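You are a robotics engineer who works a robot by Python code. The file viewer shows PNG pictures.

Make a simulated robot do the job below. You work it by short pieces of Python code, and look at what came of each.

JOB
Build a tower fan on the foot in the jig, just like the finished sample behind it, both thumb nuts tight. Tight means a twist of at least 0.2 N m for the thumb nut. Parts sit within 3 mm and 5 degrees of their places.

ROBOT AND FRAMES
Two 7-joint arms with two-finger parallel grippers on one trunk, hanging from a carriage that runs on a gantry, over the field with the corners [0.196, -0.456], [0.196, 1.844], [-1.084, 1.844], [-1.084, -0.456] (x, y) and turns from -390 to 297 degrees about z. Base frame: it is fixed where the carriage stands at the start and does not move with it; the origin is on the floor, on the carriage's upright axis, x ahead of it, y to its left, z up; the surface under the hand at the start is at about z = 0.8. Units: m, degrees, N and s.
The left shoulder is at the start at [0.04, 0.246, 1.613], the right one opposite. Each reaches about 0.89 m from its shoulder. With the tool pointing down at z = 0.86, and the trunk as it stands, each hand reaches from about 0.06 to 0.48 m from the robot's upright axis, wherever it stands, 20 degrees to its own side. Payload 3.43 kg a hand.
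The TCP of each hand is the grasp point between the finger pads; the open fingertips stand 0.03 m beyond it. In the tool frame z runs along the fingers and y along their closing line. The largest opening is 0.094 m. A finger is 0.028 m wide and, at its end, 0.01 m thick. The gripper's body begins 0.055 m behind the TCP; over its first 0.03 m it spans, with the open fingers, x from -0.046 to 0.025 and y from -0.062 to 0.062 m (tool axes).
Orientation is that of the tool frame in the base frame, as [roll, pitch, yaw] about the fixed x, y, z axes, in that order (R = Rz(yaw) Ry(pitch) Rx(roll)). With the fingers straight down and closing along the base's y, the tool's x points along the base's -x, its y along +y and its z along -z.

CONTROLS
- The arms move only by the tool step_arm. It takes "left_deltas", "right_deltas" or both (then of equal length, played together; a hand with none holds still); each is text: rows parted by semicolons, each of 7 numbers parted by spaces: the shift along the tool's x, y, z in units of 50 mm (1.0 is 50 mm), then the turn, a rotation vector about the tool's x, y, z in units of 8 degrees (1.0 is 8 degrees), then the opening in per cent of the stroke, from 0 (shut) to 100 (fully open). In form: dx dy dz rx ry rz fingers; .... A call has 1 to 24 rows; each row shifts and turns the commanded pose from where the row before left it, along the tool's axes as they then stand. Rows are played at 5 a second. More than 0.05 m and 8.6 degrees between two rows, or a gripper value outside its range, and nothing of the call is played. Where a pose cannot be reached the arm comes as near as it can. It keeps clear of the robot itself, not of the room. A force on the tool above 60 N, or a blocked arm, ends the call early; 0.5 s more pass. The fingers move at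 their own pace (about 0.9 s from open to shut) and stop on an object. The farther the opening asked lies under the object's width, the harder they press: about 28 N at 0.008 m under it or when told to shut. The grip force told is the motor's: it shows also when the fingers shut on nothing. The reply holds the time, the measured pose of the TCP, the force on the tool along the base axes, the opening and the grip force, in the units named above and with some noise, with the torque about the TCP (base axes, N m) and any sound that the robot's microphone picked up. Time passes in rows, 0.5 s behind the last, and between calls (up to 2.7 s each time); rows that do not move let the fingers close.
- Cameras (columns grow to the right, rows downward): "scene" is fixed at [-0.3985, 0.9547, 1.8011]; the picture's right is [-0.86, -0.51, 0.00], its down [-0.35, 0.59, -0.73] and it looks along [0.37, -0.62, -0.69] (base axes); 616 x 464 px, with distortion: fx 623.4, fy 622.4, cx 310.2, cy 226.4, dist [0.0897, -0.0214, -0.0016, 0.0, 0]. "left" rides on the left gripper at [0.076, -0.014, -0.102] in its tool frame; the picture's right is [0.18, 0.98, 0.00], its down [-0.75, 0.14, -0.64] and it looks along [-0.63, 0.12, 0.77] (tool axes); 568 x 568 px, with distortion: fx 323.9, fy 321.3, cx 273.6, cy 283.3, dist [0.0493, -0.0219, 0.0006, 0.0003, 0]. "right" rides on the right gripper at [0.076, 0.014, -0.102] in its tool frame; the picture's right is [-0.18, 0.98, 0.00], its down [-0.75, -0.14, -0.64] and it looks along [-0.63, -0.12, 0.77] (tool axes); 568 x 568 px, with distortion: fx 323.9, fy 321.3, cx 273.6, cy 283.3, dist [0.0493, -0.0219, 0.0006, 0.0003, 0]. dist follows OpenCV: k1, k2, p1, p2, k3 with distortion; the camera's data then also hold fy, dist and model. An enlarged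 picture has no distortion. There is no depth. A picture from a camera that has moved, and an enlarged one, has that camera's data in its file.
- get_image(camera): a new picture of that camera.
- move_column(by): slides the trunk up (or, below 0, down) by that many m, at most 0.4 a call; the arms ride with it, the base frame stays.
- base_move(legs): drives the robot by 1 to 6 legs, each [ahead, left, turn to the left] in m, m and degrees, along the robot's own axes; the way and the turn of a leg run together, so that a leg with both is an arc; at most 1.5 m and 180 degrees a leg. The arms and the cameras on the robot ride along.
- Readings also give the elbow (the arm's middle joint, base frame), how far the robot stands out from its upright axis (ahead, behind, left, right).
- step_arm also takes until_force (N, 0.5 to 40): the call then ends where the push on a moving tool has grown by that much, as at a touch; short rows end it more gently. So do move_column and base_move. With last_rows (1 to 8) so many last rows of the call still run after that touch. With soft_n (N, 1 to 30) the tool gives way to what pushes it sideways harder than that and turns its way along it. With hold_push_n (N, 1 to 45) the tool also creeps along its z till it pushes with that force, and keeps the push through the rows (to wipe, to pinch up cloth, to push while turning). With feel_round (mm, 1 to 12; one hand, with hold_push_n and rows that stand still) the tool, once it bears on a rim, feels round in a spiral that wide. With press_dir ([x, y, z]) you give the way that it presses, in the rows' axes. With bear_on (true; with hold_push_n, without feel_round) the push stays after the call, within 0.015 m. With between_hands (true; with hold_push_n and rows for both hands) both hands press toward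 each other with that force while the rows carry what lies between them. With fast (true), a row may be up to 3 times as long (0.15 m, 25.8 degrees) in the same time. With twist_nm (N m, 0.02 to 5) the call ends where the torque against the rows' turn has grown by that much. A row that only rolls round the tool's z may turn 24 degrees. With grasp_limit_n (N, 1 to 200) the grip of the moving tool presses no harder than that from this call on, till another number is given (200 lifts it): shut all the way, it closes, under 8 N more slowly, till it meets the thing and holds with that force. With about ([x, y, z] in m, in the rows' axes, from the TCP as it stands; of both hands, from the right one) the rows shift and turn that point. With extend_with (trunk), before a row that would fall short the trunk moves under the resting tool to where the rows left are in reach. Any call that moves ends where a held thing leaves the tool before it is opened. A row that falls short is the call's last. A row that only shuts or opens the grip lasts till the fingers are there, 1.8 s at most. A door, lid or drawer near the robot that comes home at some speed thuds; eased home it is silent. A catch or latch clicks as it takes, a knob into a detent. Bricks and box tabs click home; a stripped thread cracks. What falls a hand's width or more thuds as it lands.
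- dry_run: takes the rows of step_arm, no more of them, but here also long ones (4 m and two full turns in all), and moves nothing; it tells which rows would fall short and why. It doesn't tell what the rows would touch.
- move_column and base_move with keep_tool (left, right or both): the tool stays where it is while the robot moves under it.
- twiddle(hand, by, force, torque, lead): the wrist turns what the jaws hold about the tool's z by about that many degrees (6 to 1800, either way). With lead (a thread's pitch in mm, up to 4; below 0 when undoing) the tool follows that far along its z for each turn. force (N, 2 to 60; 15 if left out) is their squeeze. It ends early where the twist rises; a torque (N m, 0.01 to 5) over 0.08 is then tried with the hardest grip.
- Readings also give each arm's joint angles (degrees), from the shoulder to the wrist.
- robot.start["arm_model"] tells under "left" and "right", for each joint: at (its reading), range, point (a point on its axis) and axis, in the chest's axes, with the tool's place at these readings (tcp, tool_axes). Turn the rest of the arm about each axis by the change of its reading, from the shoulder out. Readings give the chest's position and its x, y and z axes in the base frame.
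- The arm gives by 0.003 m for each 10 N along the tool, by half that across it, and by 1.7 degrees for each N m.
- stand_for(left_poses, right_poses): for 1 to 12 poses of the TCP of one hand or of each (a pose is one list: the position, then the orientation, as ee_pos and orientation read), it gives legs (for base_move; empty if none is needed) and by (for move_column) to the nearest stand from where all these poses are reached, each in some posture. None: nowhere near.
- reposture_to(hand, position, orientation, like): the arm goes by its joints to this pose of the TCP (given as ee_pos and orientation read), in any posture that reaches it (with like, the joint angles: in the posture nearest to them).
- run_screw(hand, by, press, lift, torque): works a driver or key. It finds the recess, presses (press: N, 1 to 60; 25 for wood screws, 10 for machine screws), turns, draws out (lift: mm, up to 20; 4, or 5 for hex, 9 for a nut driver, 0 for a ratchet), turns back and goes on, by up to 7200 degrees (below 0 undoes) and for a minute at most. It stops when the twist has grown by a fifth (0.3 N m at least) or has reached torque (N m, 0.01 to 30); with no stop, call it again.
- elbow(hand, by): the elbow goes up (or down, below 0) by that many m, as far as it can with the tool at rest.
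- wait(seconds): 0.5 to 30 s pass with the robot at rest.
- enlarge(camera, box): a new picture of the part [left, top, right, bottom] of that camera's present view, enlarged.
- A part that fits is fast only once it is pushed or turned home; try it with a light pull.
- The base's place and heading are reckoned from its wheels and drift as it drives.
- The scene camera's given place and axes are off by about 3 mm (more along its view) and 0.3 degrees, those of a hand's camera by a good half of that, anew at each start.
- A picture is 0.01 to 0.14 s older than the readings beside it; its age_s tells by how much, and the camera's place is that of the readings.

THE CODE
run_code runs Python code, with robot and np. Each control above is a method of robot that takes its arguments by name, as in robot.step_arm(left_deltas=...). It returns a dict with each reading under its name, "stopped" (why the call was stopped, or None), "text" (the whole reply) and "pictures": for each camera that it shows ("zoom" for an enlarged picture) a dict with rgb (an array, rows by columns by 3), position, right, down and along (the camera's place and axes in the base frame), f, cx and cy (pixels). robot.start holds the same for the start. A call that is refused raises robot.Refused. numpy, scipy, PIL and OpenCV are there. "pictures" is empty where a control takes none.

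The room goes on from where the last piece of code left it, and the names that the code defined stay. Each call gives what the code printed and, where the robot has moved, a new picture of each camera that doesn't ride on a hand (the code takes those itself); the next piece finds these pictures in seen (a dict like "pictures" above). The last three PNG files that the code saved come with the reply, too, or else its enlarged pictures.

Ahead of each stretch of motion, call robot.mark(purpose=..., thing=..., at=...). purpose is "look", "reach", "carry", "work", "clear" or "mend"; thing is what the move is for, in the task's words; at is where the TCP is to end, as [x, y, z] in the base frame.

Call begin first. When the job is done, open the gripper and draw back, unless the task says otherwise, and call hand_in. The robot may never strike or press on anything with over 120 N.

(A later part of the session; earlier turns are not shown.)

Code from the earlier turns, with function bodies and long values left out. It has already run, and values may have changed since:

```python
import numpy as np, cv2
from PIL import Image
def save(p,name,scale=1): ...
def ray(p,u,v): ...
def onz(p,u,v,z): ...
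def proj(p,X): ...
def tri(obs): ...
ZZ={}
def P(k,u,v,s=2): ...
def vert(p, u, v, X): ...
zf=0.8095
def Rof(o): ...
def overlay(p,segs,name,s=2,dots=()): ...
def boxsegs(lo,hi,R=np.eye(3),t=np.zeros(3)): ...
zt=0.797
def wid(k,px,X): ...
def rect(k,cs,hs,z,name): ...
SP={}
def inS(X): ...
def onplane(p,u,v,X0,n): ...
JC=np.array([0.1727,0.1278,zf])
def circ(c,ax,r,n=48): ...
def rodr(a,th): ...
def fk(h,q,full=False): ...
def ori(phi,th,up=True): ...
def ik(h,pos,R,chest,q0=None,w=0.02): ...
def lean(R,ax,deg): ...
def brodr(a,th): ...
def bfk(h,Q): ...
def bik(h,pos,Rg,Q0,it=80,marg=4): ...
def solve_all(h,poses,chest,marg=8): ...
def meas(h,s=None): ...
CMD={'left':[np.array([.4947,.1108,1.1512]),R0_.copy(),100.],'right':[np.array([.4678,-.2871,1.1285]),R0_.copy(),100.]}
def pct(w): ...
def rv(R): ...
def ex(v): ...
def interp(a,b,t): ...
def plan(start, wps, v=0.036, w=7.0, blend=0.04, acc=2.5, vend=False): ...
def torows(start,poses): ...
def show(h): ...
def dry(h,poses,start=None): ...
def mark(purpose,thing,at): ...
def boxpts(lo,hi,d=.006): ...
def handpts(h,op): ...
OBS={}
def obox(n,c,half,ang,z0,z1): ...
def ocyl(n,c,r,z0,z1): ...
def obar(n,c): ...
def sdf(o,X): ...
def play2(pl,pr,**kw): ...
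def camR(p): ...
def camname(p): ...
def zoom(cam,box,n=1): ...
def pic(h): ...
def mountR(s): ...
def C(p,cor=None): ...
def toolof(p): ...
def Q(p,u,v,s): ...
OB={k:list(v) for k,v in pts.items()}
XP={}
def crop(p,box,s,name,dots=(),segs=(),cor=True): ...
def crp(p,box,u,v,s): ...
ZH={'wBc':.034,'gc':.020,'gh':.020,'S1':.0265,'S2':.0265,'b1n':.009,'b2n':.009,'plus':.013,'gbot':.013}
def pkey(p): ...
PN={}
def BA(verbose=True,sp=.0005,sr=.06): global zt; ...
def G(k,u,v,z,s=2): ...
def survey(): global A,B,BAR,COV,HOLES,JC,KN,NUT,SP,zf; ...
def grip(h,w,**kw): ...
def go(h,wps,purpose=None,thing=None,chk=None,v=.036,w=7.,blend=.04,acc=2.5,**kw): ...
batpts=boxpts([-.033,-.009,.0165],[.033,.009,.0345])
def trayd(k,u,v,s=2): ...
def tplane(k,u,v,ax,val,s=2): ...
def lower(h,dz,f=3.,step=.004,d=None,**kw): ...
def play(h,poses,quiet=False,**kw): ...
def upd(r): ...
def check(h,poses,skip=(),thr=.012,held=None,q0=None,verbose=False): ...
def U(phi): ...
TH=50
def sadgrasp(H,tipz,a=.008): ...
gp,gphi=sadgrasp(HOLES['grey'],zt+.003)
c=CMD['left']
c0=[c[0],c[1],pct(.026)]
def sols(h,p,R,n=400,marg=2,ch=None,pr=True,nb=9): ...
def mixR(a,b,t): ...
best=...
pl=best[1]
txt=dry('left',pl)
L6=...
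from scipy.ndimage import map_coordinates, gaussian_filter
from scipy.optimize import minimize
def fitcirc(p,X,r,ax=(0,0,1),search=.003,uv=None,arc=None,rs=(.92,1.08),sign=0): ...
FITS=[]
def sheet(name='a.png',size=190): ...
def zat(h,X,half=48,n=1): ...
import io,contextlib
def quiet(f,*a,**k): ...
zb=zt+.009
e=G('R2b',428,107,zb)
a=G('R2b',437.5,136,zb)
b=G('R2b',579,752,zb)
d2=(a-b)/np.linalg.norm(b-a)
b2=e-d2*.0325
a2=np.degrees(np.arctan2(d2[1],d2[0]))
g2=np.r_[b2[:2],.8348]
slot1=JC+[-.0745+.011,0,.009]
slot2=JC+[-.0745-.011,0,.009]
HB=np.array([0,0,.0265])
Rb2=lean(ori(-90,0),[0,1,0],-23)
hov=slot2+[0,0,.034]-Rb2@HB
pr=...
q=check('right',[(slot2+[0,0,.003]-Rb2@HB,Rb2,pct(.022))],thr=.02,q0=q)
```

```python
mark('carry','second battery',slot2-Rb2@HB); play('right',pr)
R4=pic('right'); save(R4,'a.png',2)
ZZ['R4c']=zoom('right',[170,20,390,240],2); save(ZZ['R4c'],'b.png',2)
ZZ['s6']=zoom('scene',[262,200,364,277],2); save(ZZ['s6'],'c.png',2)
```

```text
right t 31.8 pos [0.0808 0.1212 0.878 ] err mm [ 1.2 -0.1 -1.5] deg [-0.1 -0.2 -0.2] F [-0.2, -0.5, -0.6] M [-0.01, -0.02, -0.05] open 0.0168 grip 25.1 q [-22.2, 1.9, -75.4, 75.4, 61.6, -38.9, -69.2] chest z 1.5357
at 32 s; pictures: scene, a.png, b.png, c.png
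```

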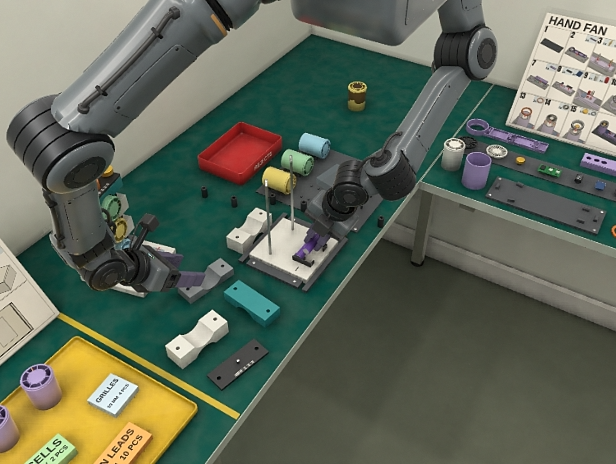

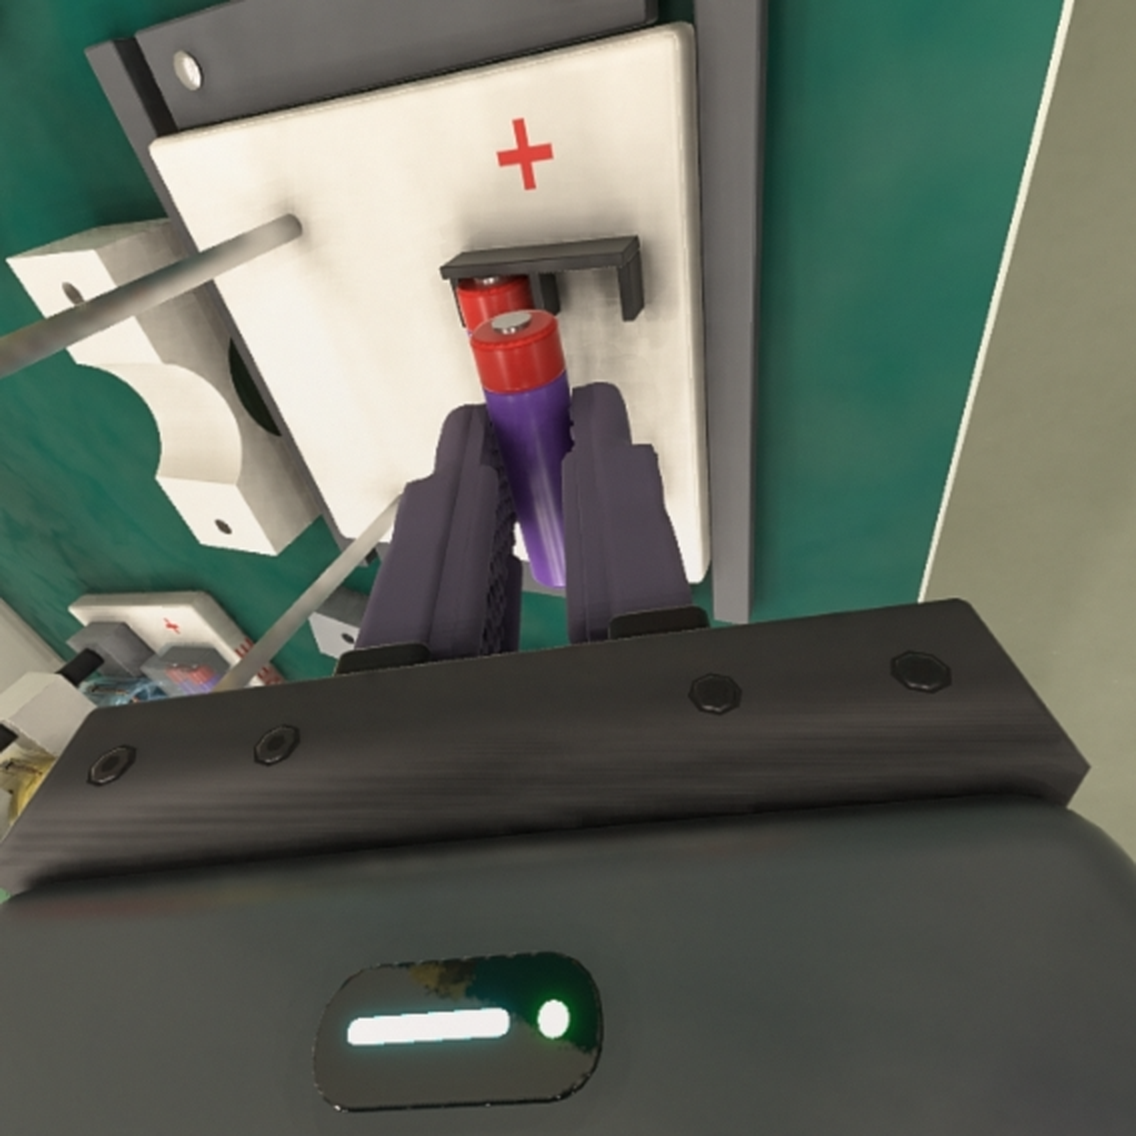

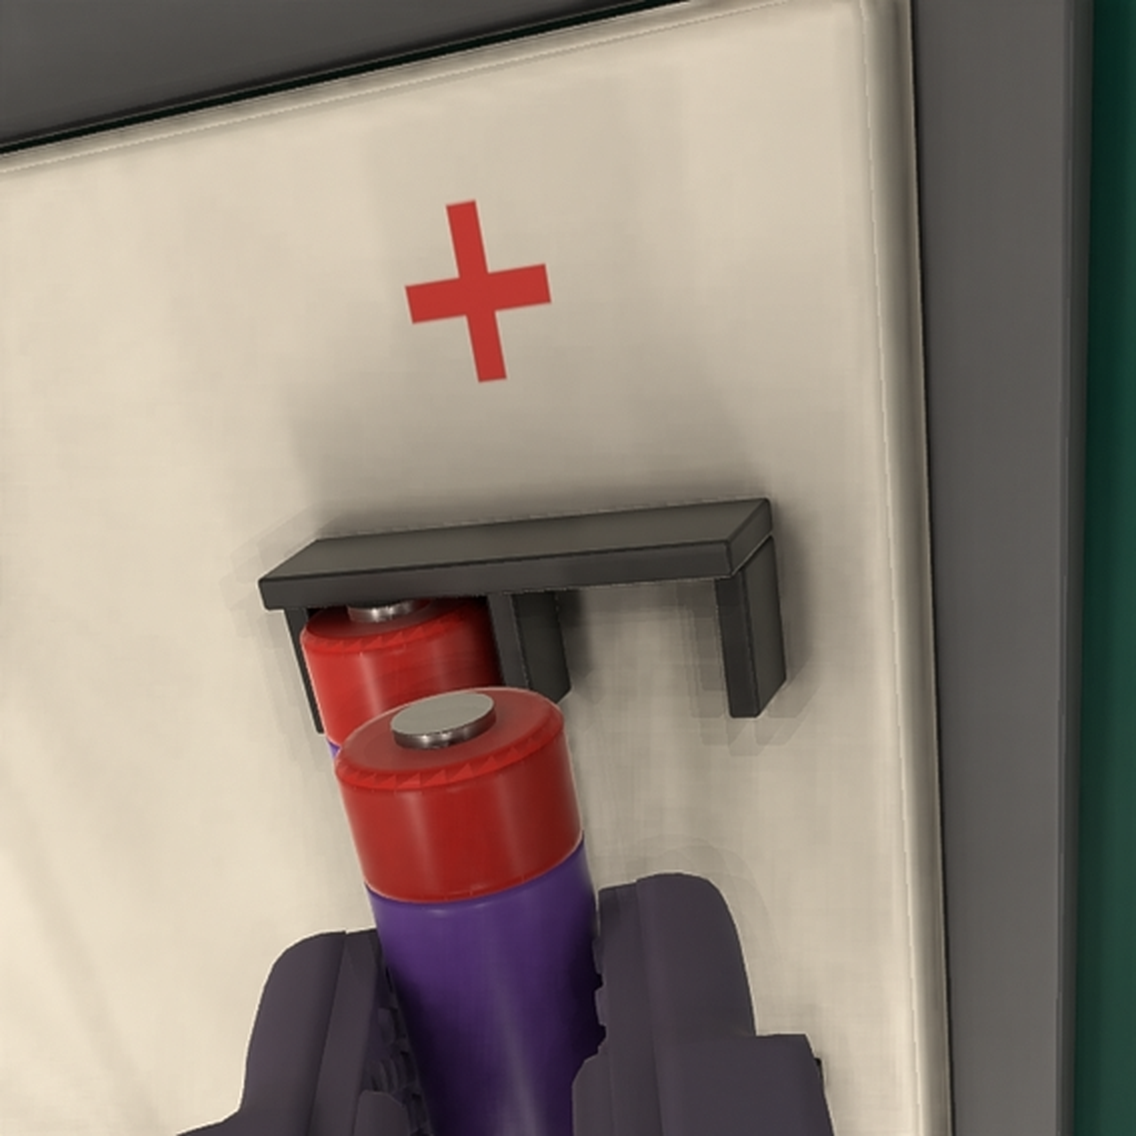

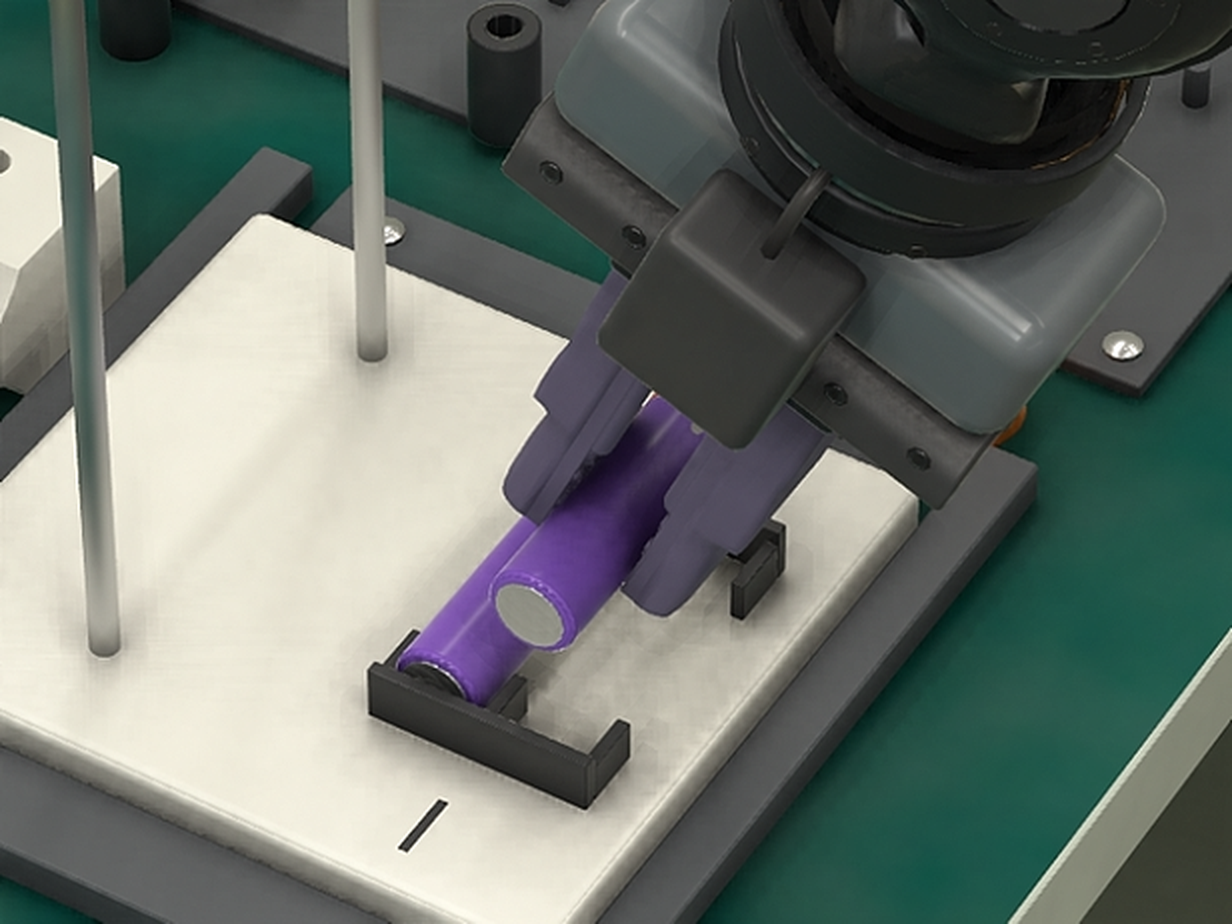

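```python
OB['jplus']=[P('jig',949,319),P('R4c',478,292)]; ZH['jplus']=.013
OB['h3t'].append(P('R4c',727,541)); OB['h4t']=[P('jig',796,293),P('R4c',259,581)]
OB['rodRb']=[P('jig',598,207),P(R4,291,226)]; ZH['rodRb']=.013
OB['wBh2'].append(fitcirc(zat('right',XP['wBh2']),XP['wBh2'],.0039)[0]); OB['gh'].append(fitcirc(zat('right',XP['gh']),XP['gh'],.0039)[0]); sheet()
OB['wBc'].append(P(R4,201,544)); OB['wBc3'].append(P(R4,9,260)); OB['plus'].append(P(R4,171,626))
BA(False); print(PN[pkey(R4)]*1000)
def CC(p):
    q=dict(p); n=PN.get(pkey(p))
    if n is not None:
        q['position']=p['position']+n[:3]; R=ex(n[3:])@camR(p); q['right'],q['down'],q['along']=R.T
    return C(q)
def rayc(k,u,v,s=2):
    p,u,v=P(k,u,v,s); return ray(CC(p),u,v)
def meet(rays):
    A_=sum(np.eye(3)-np.outer(d,d) for o,d in rays); b_=sum((np.eye(3)-np.outer(d,d))@o for o,d in rays); X=np.linalg.solve(A_,b_)
    return X,[round(np.linalg.norm(np.cross(X-o,d))*1000,2) for o,d in rays]
o1,d1_=rayc('R4c',443,713); o2,d2_=rayc('s6',530,616)
X,res=meet([(o1+[0,.0325,0],d1_),(o2-[0,.0325,0],d2_)]); print('battery centre',X,res)
hc=np.mean([XP[k] for k in('h1t','h2t','h3t','h4t')],0); print('holder',hc,[XP[k] for k in('h1t','h2t','h3t','h4t','rodRb','rodLb')])
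t,R=toolof(R4); print('in hand',R.T@(X-t-PN[pkey(R4)][:3])*1000)
print('to go',(np.r_[hc[0]-.0111,hc[1],zt+.022]-X)*1000)
```

```text
scene [ 0.61 -0.6   7.9 ] [ 0.25   0.002 -0.028] +- [1.9 1.7 1.9]
left [-1.73 -1.29 -0.61] [-0.162  0.038  0.133] +- [0.3 0.4 0.7]
right [1.18 1.25 0.38] [ 0.04   0.038 -0.034] +- [0.4 0.5 0.8]
finger [13.5648 29.6486  0.8781] table 0.7998 +- 0.0007 odo [-0.7165 -0.2592] cost 73.4
[ 0.0351 -0.2472 -0.073  -0.2266 -0.0103  0.0357]
battery centre [0.091  0.1226 0.8534] [np.float64(0.06), np.float64(0.06)]
holder [0.1003 0.123  0.8257] [array([0.0771, 0.1586, 0.8255]), array([0.1234, 0.1588, 0.8263]), array([0.0769, 0.0871, 0.8256]), array([0.1237, 0.0874, 0.8253]), array([0.1749, 0.0768, 0.8142]), array([0.1751, 0.1683, 0.8131])]
in hand [-1.2055 -0.1801 27.7822]
to go [ -1.8249   0.3906 -31.6211]
at 32 s; pictures: a.png
```

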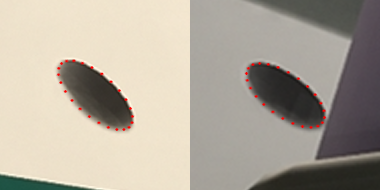

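```python
c=CMD['right']; p0=c[0].copy()
ps=[(p0+[-.0017,.0004,-z],c[1],c[2]) for z in (.005,.01,.014,.018,.021,.024,.026,.0275,.029,.0305,.0315)]
r=play('right',ps,until_force=2.5)
print((p0-CMD['right'][0])*1000)
ZZ['R5b']=zoom('right',[160,90,400,330],1); save(ZZ['R5b'],'a.png',1.5)
ZZ['s7']=zoom('scene',[262,210,364,287],1); save(ZZ['s7'],'b.png',1.5)
```

```text
>> stopped in row 9 (right hand): the force on the tool changed by as much as was asked; the commanded pose now lies on the row's line, as far along as the tool got
right t 34.1 pos [0.0787 0.123  0.8543] err mm [0.8 1.3 0. ] deg [-0.1 -0.2 -0.2] F [-0.2, -0.6, -0.7] M [0.01, -0.01, -0.03] open 0.0168 grip 25.1 q [-21.6, 0.3, -73.9, 69.1, 57.1, -36.3, -64.3] chest z 1.5356
[ 1.7 -0.4 25.2]
at 34 s; pictures: scene, a.png, b.png
```

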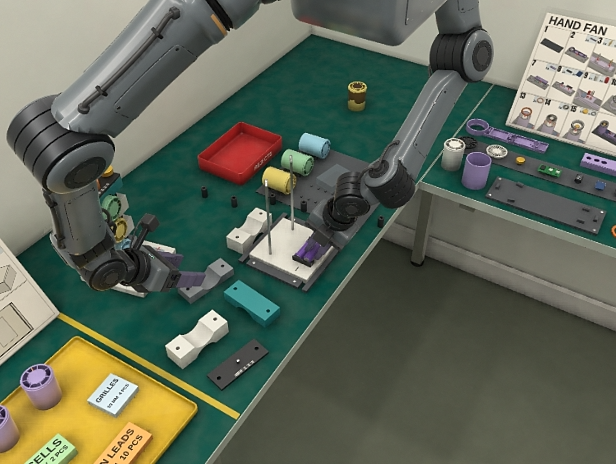

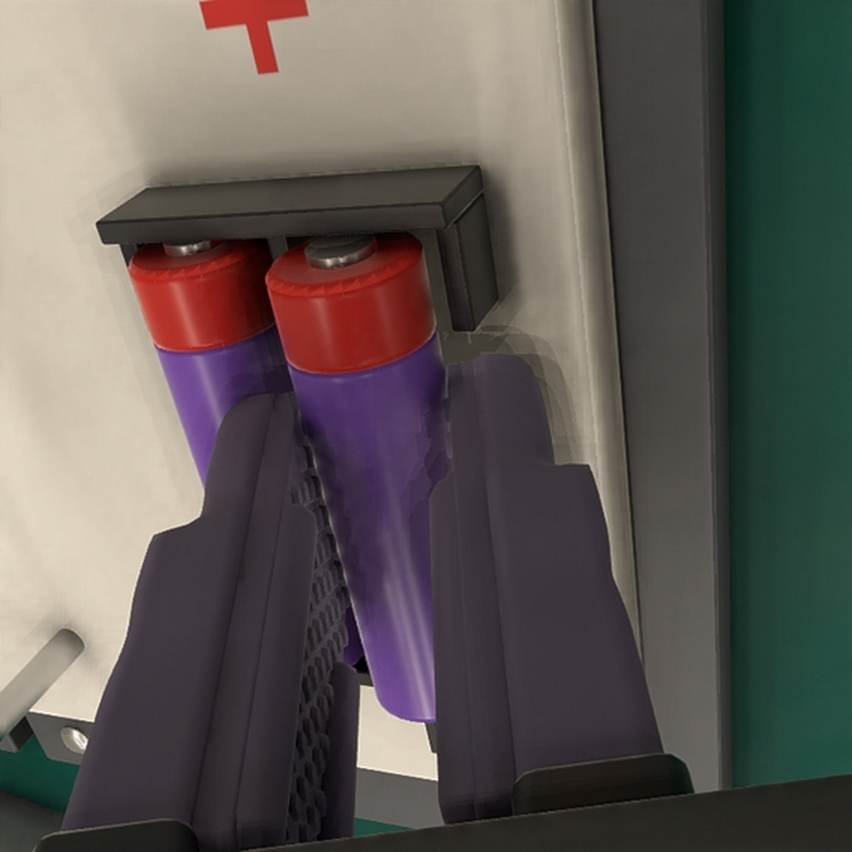

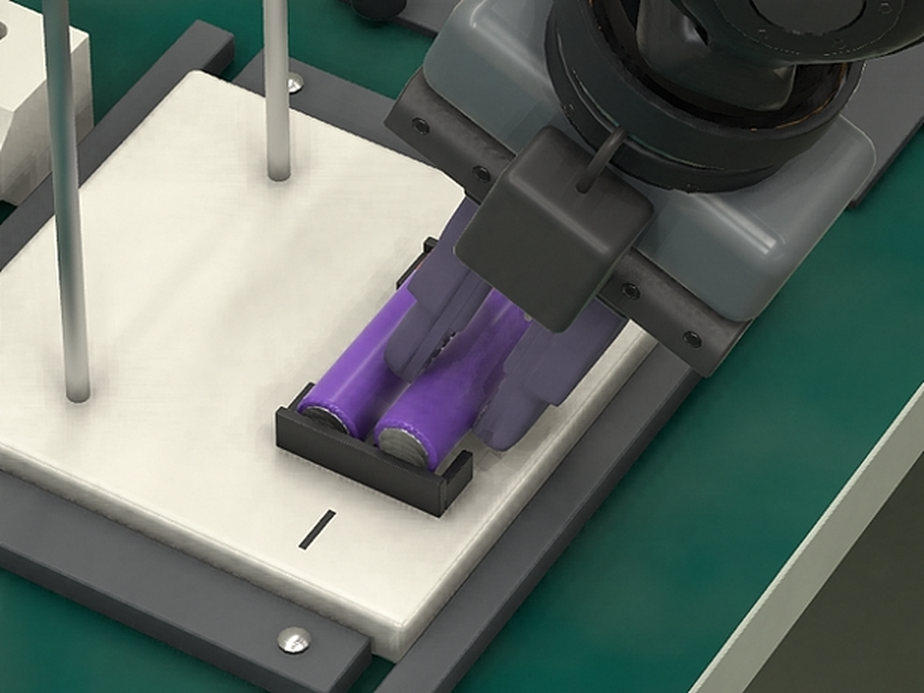

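```python
for k in ('m1','m2','h1b','h2b','rodLb','rodRb','jplus','plus','gbot'): ZH[k]=.0138
quiet(BA,False)
src=None
def survey2():
    global zf,COV,BAR,KN,NUT,SP,HOLES
    quiet(survey); zf=zt+.0138
survey2(); print(zt,COV.mean(0),[np.degrees(np.arctan2(*(COV[i]-COV[j])[1::-1])) for i,j in((1,0),(2,3))])
obox('cover',COV.mean(0),[.039,.026],77.6,zt,zt+.025); ocyl('knob',KN,.012,zt,KN[2])
for k,v in NUT.items(): ocyl(k,v,.014,zt,v[2])
c=CMD['right']; mark('clear','second battery',c[0]+[-.012,0,.04]); grip('right',.0225)
cp=np.r_[COV.mean(0)[:2],.885]
pr=plan(CMD['right'],[(c[0]+[-.015,0,.045],None,pct(.024),.02),([.08,0,.915],lean(ori(-95,0),[0,1,0],-12),pct(.05),.06),(cp,ori(-102.4,0),pct(.072))])
q=check('right',pr,thr=.02); txt=dry('right',pr); print(txt)
if 'every row' in txt:
    mark('reach','battery cover',cp-[0,0,.045]); play('right',pr)
    R6=pic('right'); save(R6,'a.png',2)
    ZZ['s8']=zoom('scene',[262,210,364,287],1); save(ZZ['s8'],'b.png',1.5)
```

```text
0.7995942713983446 [ 0.1849 -0.1375  0.8236] [np.float64(-102.25692530331364), np.float64(-102.22997931421311)]
right t 34.9 pos [0.0787 0.1231 0.8544] err mm [0.8 1.4 0.1] deg [-0.  -0.2 -0.2] F [-0.8, -0.4, -0.5] M [-0.01, -0.01, 0.03] open 0.0229 grip 0.0 q [-21.6, 0.3, -73.9, 69.1, 57.1, -36.3, -64.3] chest z 1.5357
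check right 12 rows; ik err 0.0 margin 19 j 5 dq 15 q end [-33.  15. -14. 103. -11. -67. -48.] ; near: tip-batIn 9@0, tip-foot 12@0, tip-jig 17@0
every row is in reach
right t 37.8 pos [ 0.1849 -0.1376  0.8843] err mm [-0.  -0.1 -0.7] deg [ 0.1  -0.02 -0.1 ] F [0.0, 0.3, -0.7] M [0.02, 0.02, -0.02] open 0.0718 grip 0.0 q [-33.3, 14.1, -13.4, 102.9, -10.8, -66.8, -48.6] chest z 1.5357
at 38 s; pictures: scene, a.png, b.png
```

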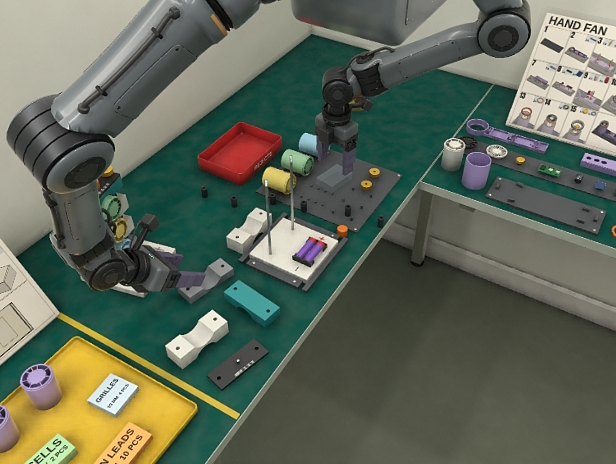

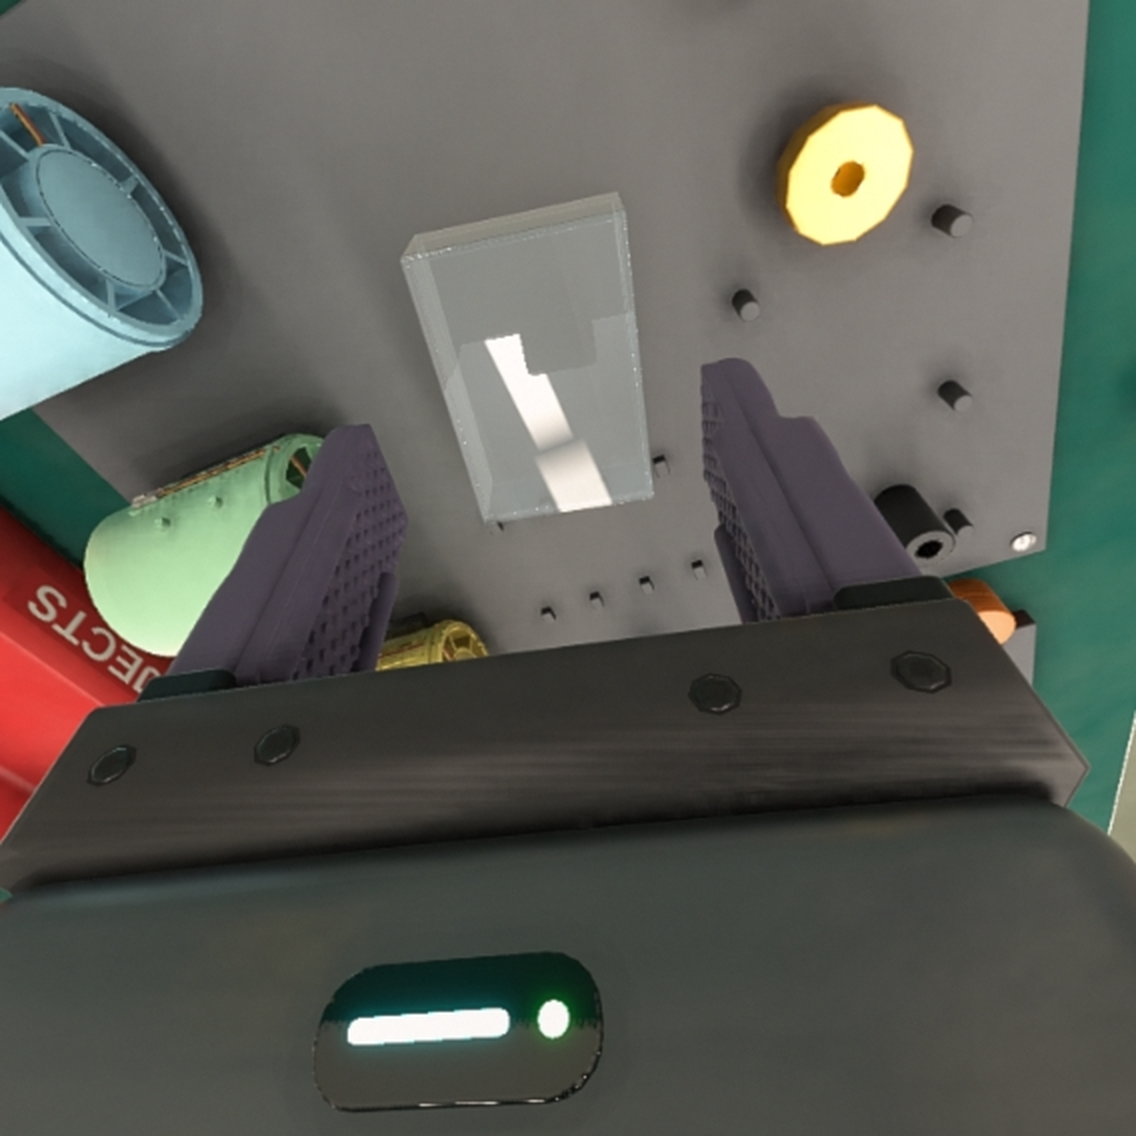

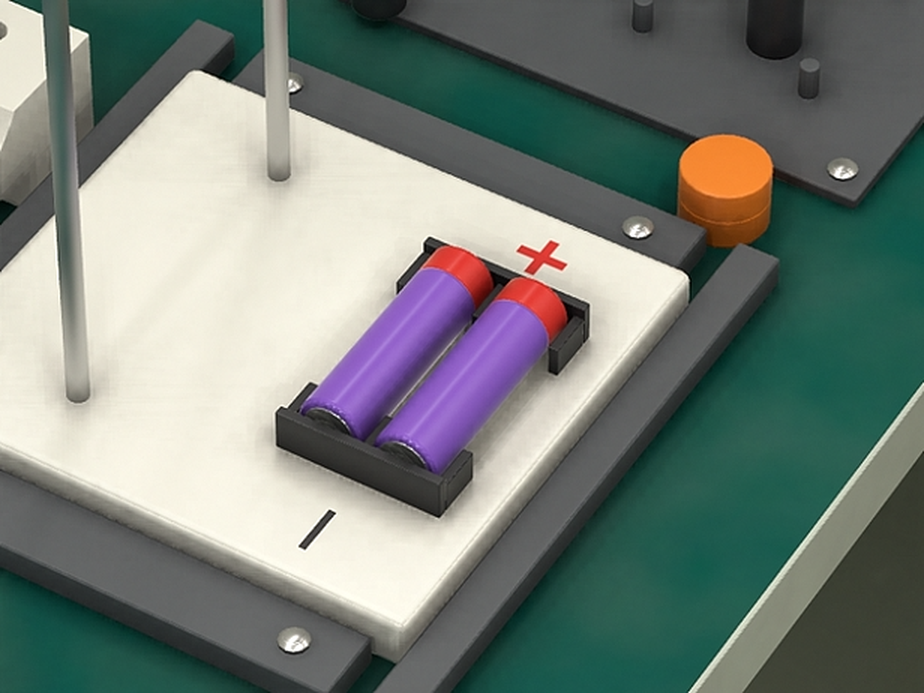

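```python
OB['cv1']=[P('mat',388,139),P(R6,401,260)]; OB['cv2']=[P('mat',574,243),P(R6,627,208)]; OB['cv3']=[P('mat',328,414),P(R6,654,497)]; OB['cv4']=[P('mat',140,305),P(R6,483,521)]
X=NUT['nut1']; a,ra=fitcirc(ZZ['mat'],X,.0032,search=.001); b,rb=fitcirc(zat('right',X),X,.0032,search=.002); OB['nut1']=[a,b]; print(ra,rb)
X=SP['S5']; a,ra=fitcirc(ZZ['knob'],X,.0038,search=.001); b,rb=fitcirc(zat('right',X),X,.0038,search=.002); OB['S5']=[a,b]; print(ra,rb)
X=BAR['blue']-[.034,0,0]; a,ra=fitcirc(ZZ['barrels'],X,.0135,ax=(1,0,0),search=.001); b,rb=fitcirc(R6,X,.0135,ax=(1,0,0),search=.001,uv=(50,108)); OB['bluehub']=[a,b]; print(ra,rb)
sheet()
OB['scr3']=[P('knob',788,526),P(R6,1023,541)]
BA(False); print(PN[pkey(R6)]*1000)
for k in ('cv1','cv2','cv3','cv4','nut1','S5','bluehub','scr3'): print(k,XP[k])
cv=np.array([XP[f'cv{i}'] for i in (1,2,3,4)]); print(cv.mean(0),[np.linalg.norm(cv[i]-cv[i-1]).round(4) for i in range(4)])
```

```text
0.0032215518063183324 0.003331555166798987
0.003496406338593143 0.003568814458444368
0.01430851415324103 0.014579994317203818
scene [ 1.33 -0.18  8.1 ] [ 0.277 -0.03  -0.122] +- [1.8 1.7 1.8]
left [-1.77 -1.27 -0.35] [-0.144  0.06   0.076] +- [0.3 0.4 0.7]
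right [1.1  0.93 1.32] [-0.012  0.037  0.045] +- [0.4 0.5 0.7]
finger [13.5136 29.6525  0.7661] table 0.7995 +- 0.0007 odo [-0.5229 -0.0816] cost 65.1
[-0.1174  0.2832 -0.5258  0.3706  0.3649 -0.5487]
cv1 [ 0.2022 -0.1802  0.8245]
cv2 [ 0.1512 -0.1698  0.8241]
cv3 [ 0.1679 -0.0939  0.824 ]
cv4 [ 0.2192 -0.1055  0.8232]
nut1 [ 0.1041 -0.1542  0.8177]
S5 [ 0.0963 -0.0448  0.8282]
bluehub [ 0.2545 -0.2119  0.8306]
scr3 [ 0.0571 -0.0102  0.8027]
[ 0.1851 -0.1373  0.824 ] [np.float64(0.0767), np.float64(0.052), np.float64(0.0777), np.float64(0.0526)]
at 38 s; pictures: a.png
```

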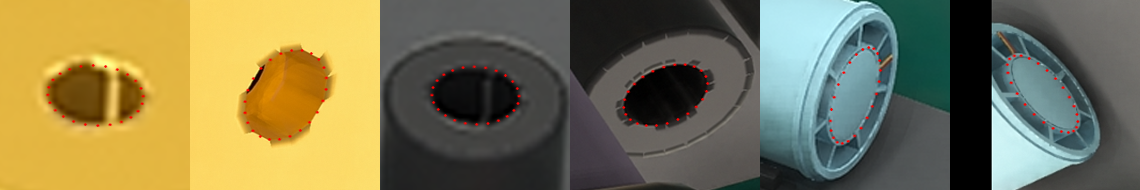

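```python
survey2()
gc_=np.array([.1851,-.1374,.8415])
go('right',[(gc_,ori(-102.3,0),pct(.066))],v=.02,acc=2,quiet=True)
grip('right',.046); del OBS['cover']
covpts=boxpts([-.039,-.026,.0175],[.039,.026,.039])
hc=np.mean([XP[k] for k in('h1t','h2t','h3t','h4t')],0); obox('batIn',hc,[.024,.036],0,zf,zf+.018)
cpl=np.r_[hc[:2],gc_[2]+zf-zt-.003]
pr=plan(CMD['right'],[(gc_+[0,0,.06],None,None,.04),([.085,-.02,.905],ori(-92,0),None,.06),(cpl+[0,0,.042],ori(-90,0),None,.015),(cpl+[0,0,.028],ori(-90,0),None)])
q=check('right',pr,held=covpts,thr=.025); txt=dry('right',pr); print(txt)
q=check('right',[(cpl,ori(-90,0),pct(.06))],thr=.025,q0=q)
```

```text
right t 40.0 pos [ 0.1851 -0.1355  0.8396] err mm [ 0.   1.9 -1.9] deg [ 0.1  -0.02 -0.2 ] F [-0.3, -0.7, 0.3] M [0.04, -0.01, 0.0] open 0.0521 grip 19.3 q [-29.0, 14.4, -16.5, 92.8, -8.4, -60.6, -48.8] chest z 1.5357
check right 13 rows; ik err 0.0 margin 31 j 2 dq 10 q end [-11.   8. -72.  85.  28. -72. -45.] ; near: held-mat 9@0, held-table 10@0, held-batIn 10@12, tip-mat 18@0, tip-table 19@0, rail-rodR 19@10, tip-batIn 19@12, body-rodR 19@10, body-rodL 22@12, rail-rodL 24@12
every row is in reach
check right 1 rows; ik err 0.0 margin 29 j 2 dq 6 q end [-12.   6. -69.  79.  25. -67. -45.] ; near: tip-batIn 6@0, tip-foot 10@0, tip-jig 15@0, fing-batIn 15@0, body-rodL 22@0, tip-table 23@0, rail-rodL 24@0
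at 40 s; pictures: scene
```

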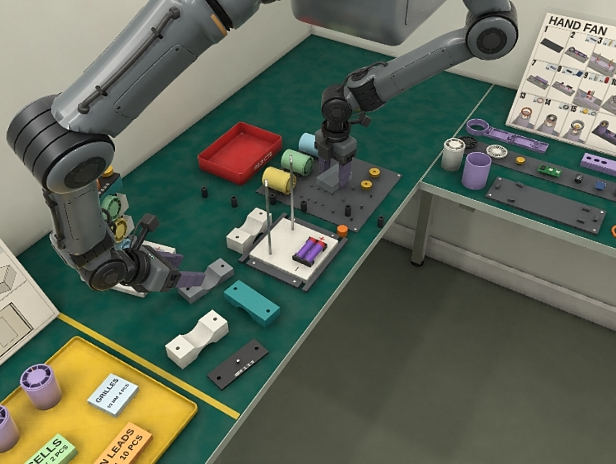

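```python
mark('carry','battery cover',cpl); play('right',pr)
R7=pic('right'); ZZ['R7c']=zoom('right',[140,40,420,320],2); save(ZZ['R7c'],'a.png',2)
ZZ['s9']=zoom('scene',[262,205,364,282],2); save(ZZ['s9'],'b.png',2)
```

```text
right t 43.1 pos [0.1024 0.1231 0.8806] err mm [2.1 0.2 0.3] deg [ 0.1  0.2 -0.3] F [-0.1, -0.7, 0.1] M [0.0, -0.02, 0.03] open 0.0521 grip 19.5 q [-11.6, 7.6, -71.7, 84.8, 28.4, -71.9, -45.3] chest z 1.5356
at 43 s; pictures: scene, a.png, b.png
```

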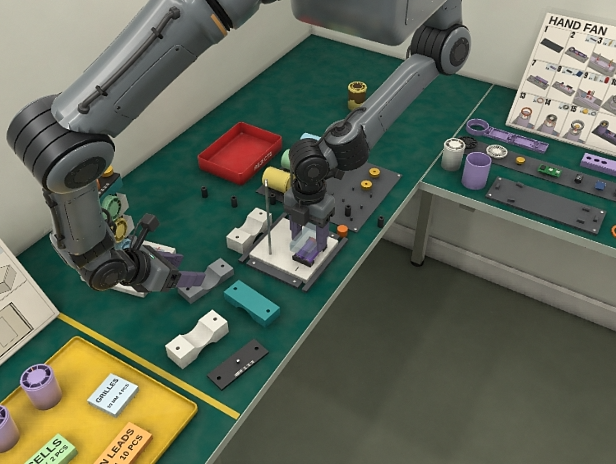

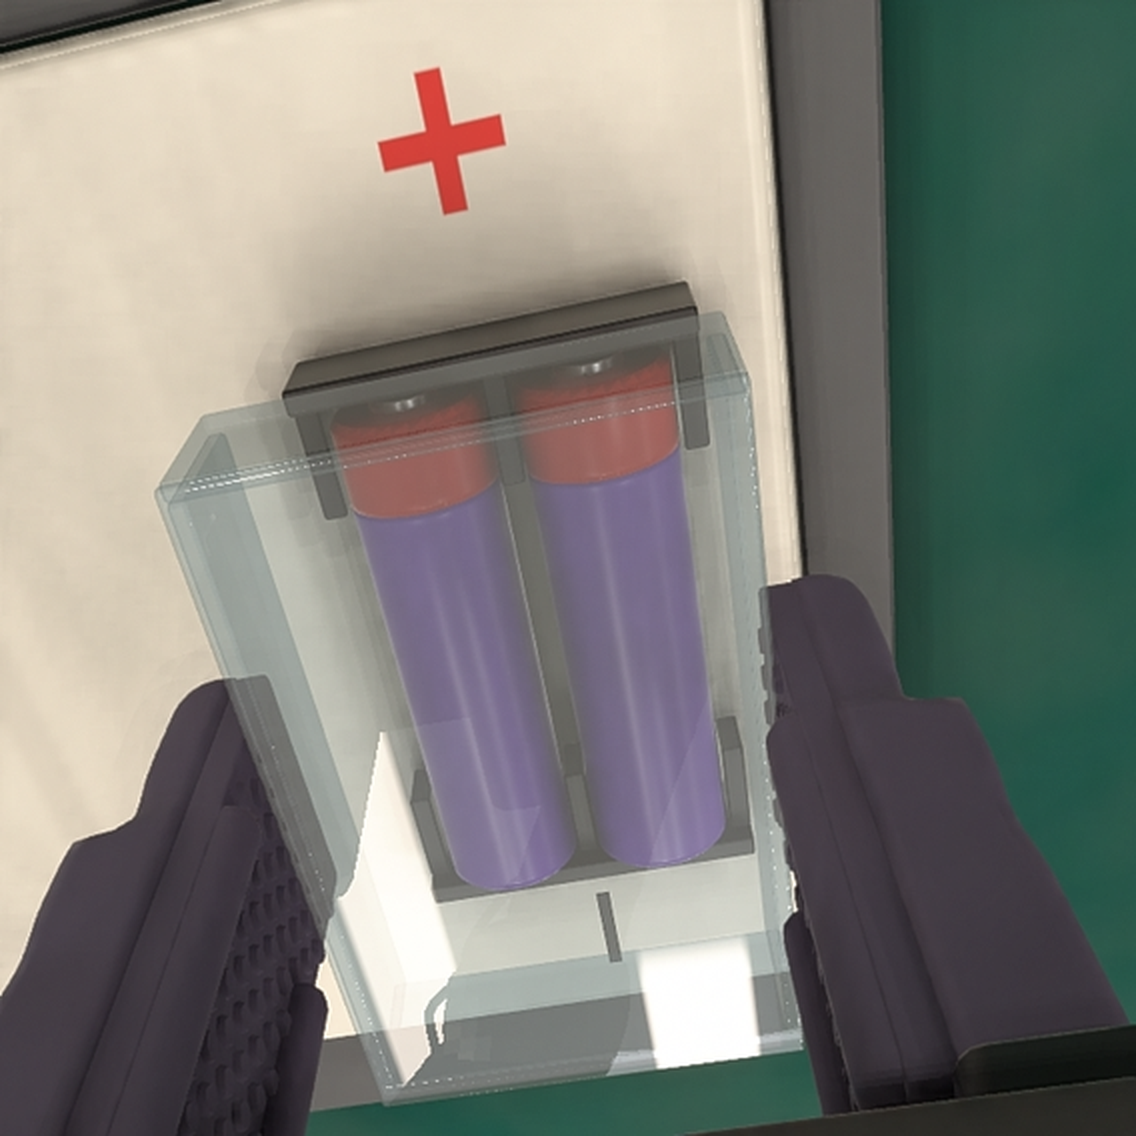

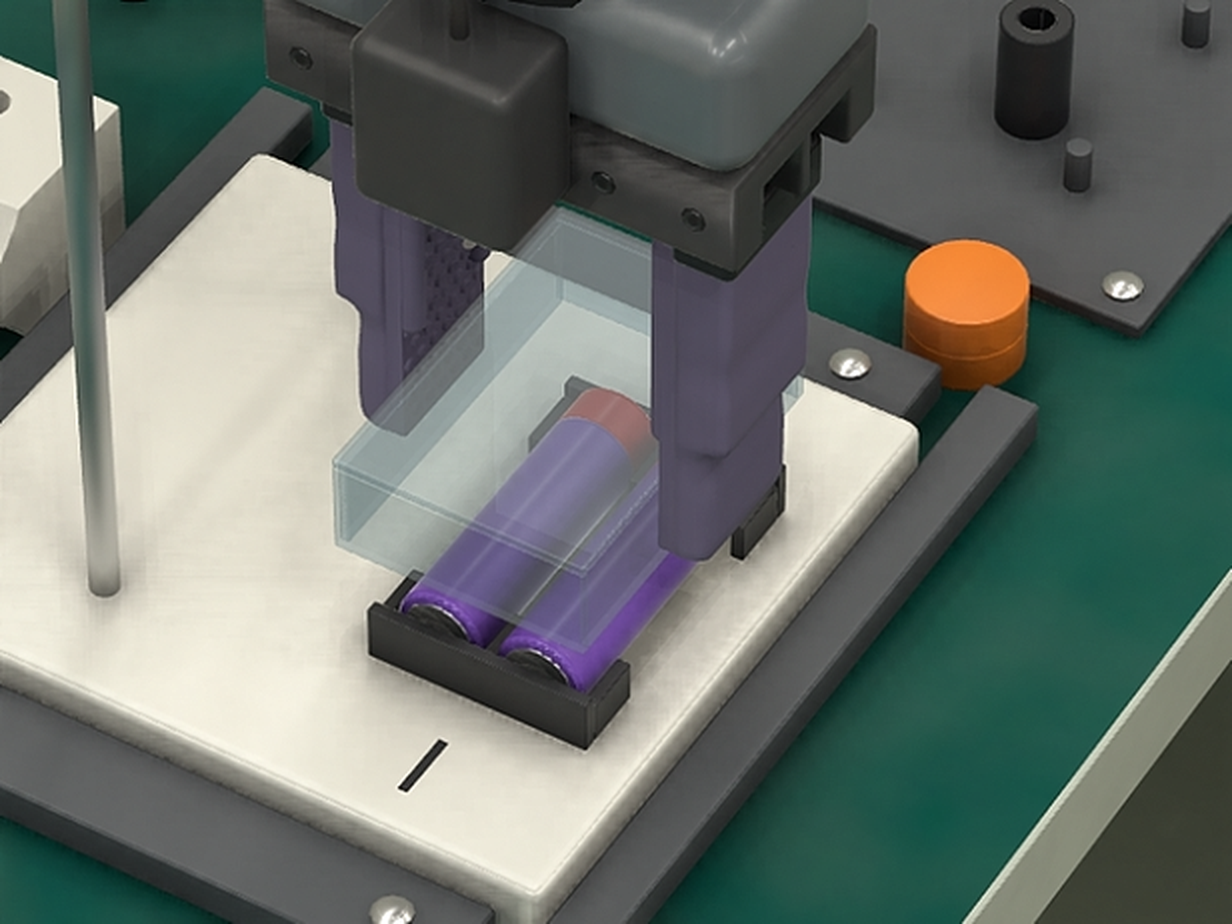

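```python
OB['jplus'].append(P('R7c',442,141)); OB['h3t'].append(P('R7c',697,307)); OB['h4t'].append(P('R7c',283,394)); OB['m1'].append(P('R7c',616,960)); OB['m2'].append(P('R7c',603,894))
OB['k1']=[P('s9',557,206),P('R7c',156,492)]; OB['k3']=[P('s9',583,575),P('R7c',803,1048)]; OB['k4']=[P('s9',332,460),P('R7c',385,1104)]
BA(False); print(PN[pkey(R7)]*1000)
hc=np.mean([XP[k] for k in('h1t','h2t','h3t','h4t')],0)
k1,k3,k4=XP['k1'],XP['k3'],XP['k4']; o,d=rayc('R7c',750,376); k2=o+d*(k1[2]-o[2])/d[2]
print(k1,k2,k3,k4,'centre-holder',(np.mean([k1,k2,k3,k4],0)-hc)*1000,'yaw',np.degrees(np.arctan2(*((k4+k3)-(k1+k2))[1::-1])), 'holder yaw',np.degrees(np.arctan2(*((XP['h1t']+XP['h2t'])-(XP['h3t']+XP['h4t']))[1::-1])))
```

```text
scene [0.48 0.09 8.07] [ 0.295  0.004 -0.088] +- [1.7 1.7 1.7]
left [-1.75 -1.23 -0.89] [-0.154  0.05   0.119] +- [0.3 0.4 0.6]
right [1.22 0.94 1.07] [ 0.025  0.004 -0.022] +- [0.4 0.5 0.7]
finger [13.6008 29.6911  0.8689] table 0.8001 +- 0.0006 odo [-0.5611 -0.1345] cost 71.1
[ 0.1444 -0.6055 -0.2715 -0.7538 -0.1683  0.4642]
[0.1283 0.0839 0.8643] [0.0756 0.0842 0.8643] [0.076  0.1625 0.8637] [0.1283 0.1615 0.8644] centre-holder [ 1.8883 -0.1865 37.7251] yaw 89.81363059550029 holder yaw 90.14747640826482
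at 43 s; pictures: none, as the robot has not moved
```

```python
c=CMD['right']; p0=c[0].copy()
ps=[(p0+[-.0018,.0002,-z],c[1],c[2]) for z in (.005,.01,.014,.018,.021,.024,.026,.0275,.029,.0305,.0315)]
r=play('right',ps,until_force=3)
print((p0-CMD['right'][0])*1000)
ZZ['R8']=zoom('right',[140,70,420,350],1); save(ZZ['R8'],'a.png',1.5)
ZZ['s10']=zoom('scene',[262,210,364,287],1); save(ZZ['s10'],'b.png',1.5)
```

```text
>> heard: snap | stopped in row 9 (right hand): the force on the tool changed by as much as was asked; the commanded pose now lies on the row's line, as far along as the tool got
right t 45.5 pos [0.1011 0.1237 0.852 ] err mm [ 2.6  0.6 -0. ] deg [ 0.1  0.2 -0.3] F [-0.2, 1.4, 0.7] M [0.02, -0.01, 0.03] open 0.0521 grip 19.4 q [-12.4, 5.4, -68.8, 78.5, 25.1, -66.9, -44.5] chest z 1.5356
[ 1.8    -0.2    28.2875]
at 45 s; pictures: scene, a.png, b.png
```

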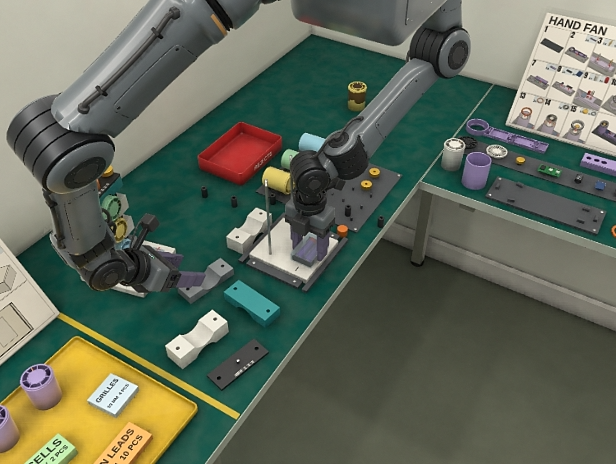

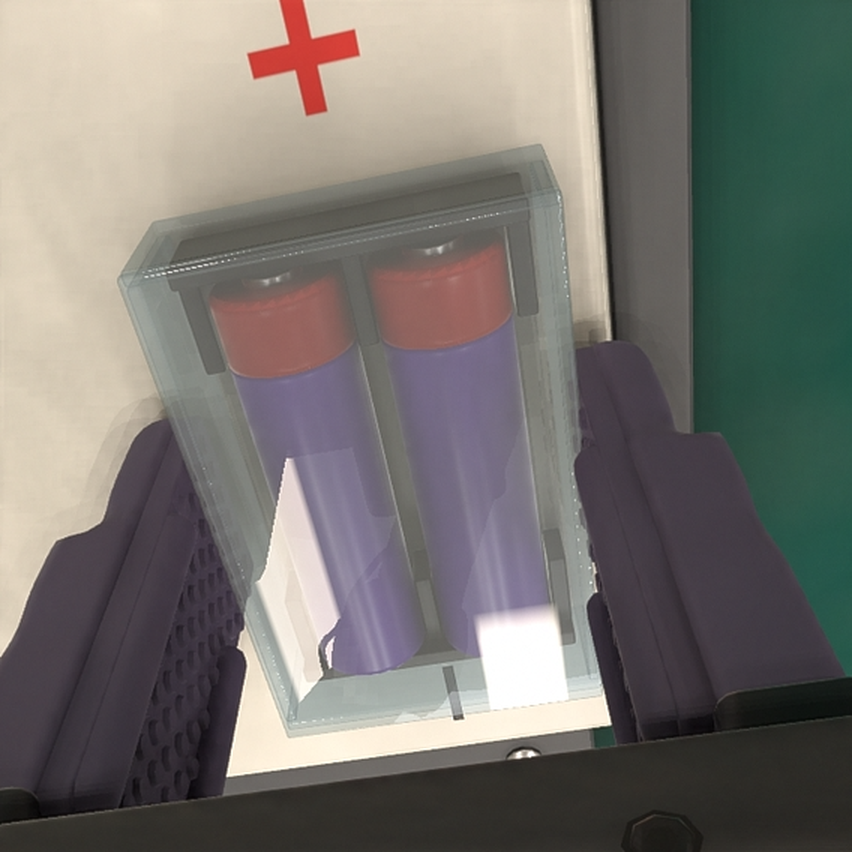

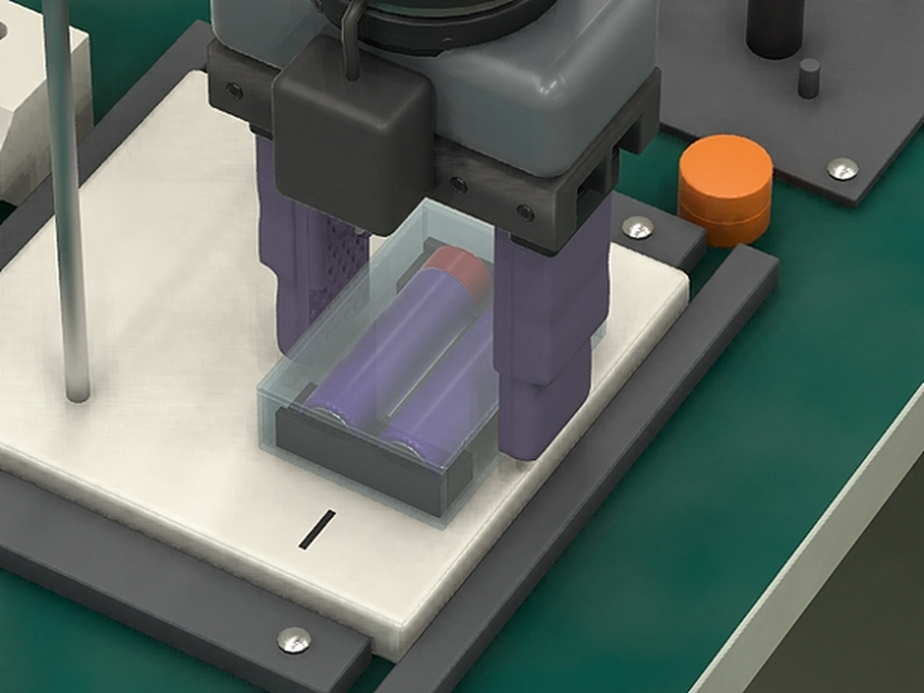

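```python
Z=zoom('scene',[105,200,235,298],2); t,R=toolof(L6)
segs=boxsegs([.058,-.036,-.128],[.098,.008,-.09],R,t)
a=.0308
segs+=[(s,(0,255,0)) for s in boxsegs([-.014,a,.007],[.014,a+.01,.03],R,t)+boxsegs([-.015,a,-.055],[.015,a+.015,.007],R,t)]
overlay(C(Z),segs,'a.png',2,[C(L6)['position']])
print('finger outer, tip and thick part:')
for q in [(105,645),(30,652),(935,770),(1022,806)]: print(q,tplane('L2b',*q,0,.013)*1000)
```

```text
finger outer, tip and thick part:
(105, 645) [ 13.     -28.6472   3.6974]
(30, 652) [ 13.     -33.0641   1.4119]
(935, 770) [13.     28.2575  4.5672]
(1022, 806) [13.     33.9151  1.6851]
at 45 s; pictures: a.png
```

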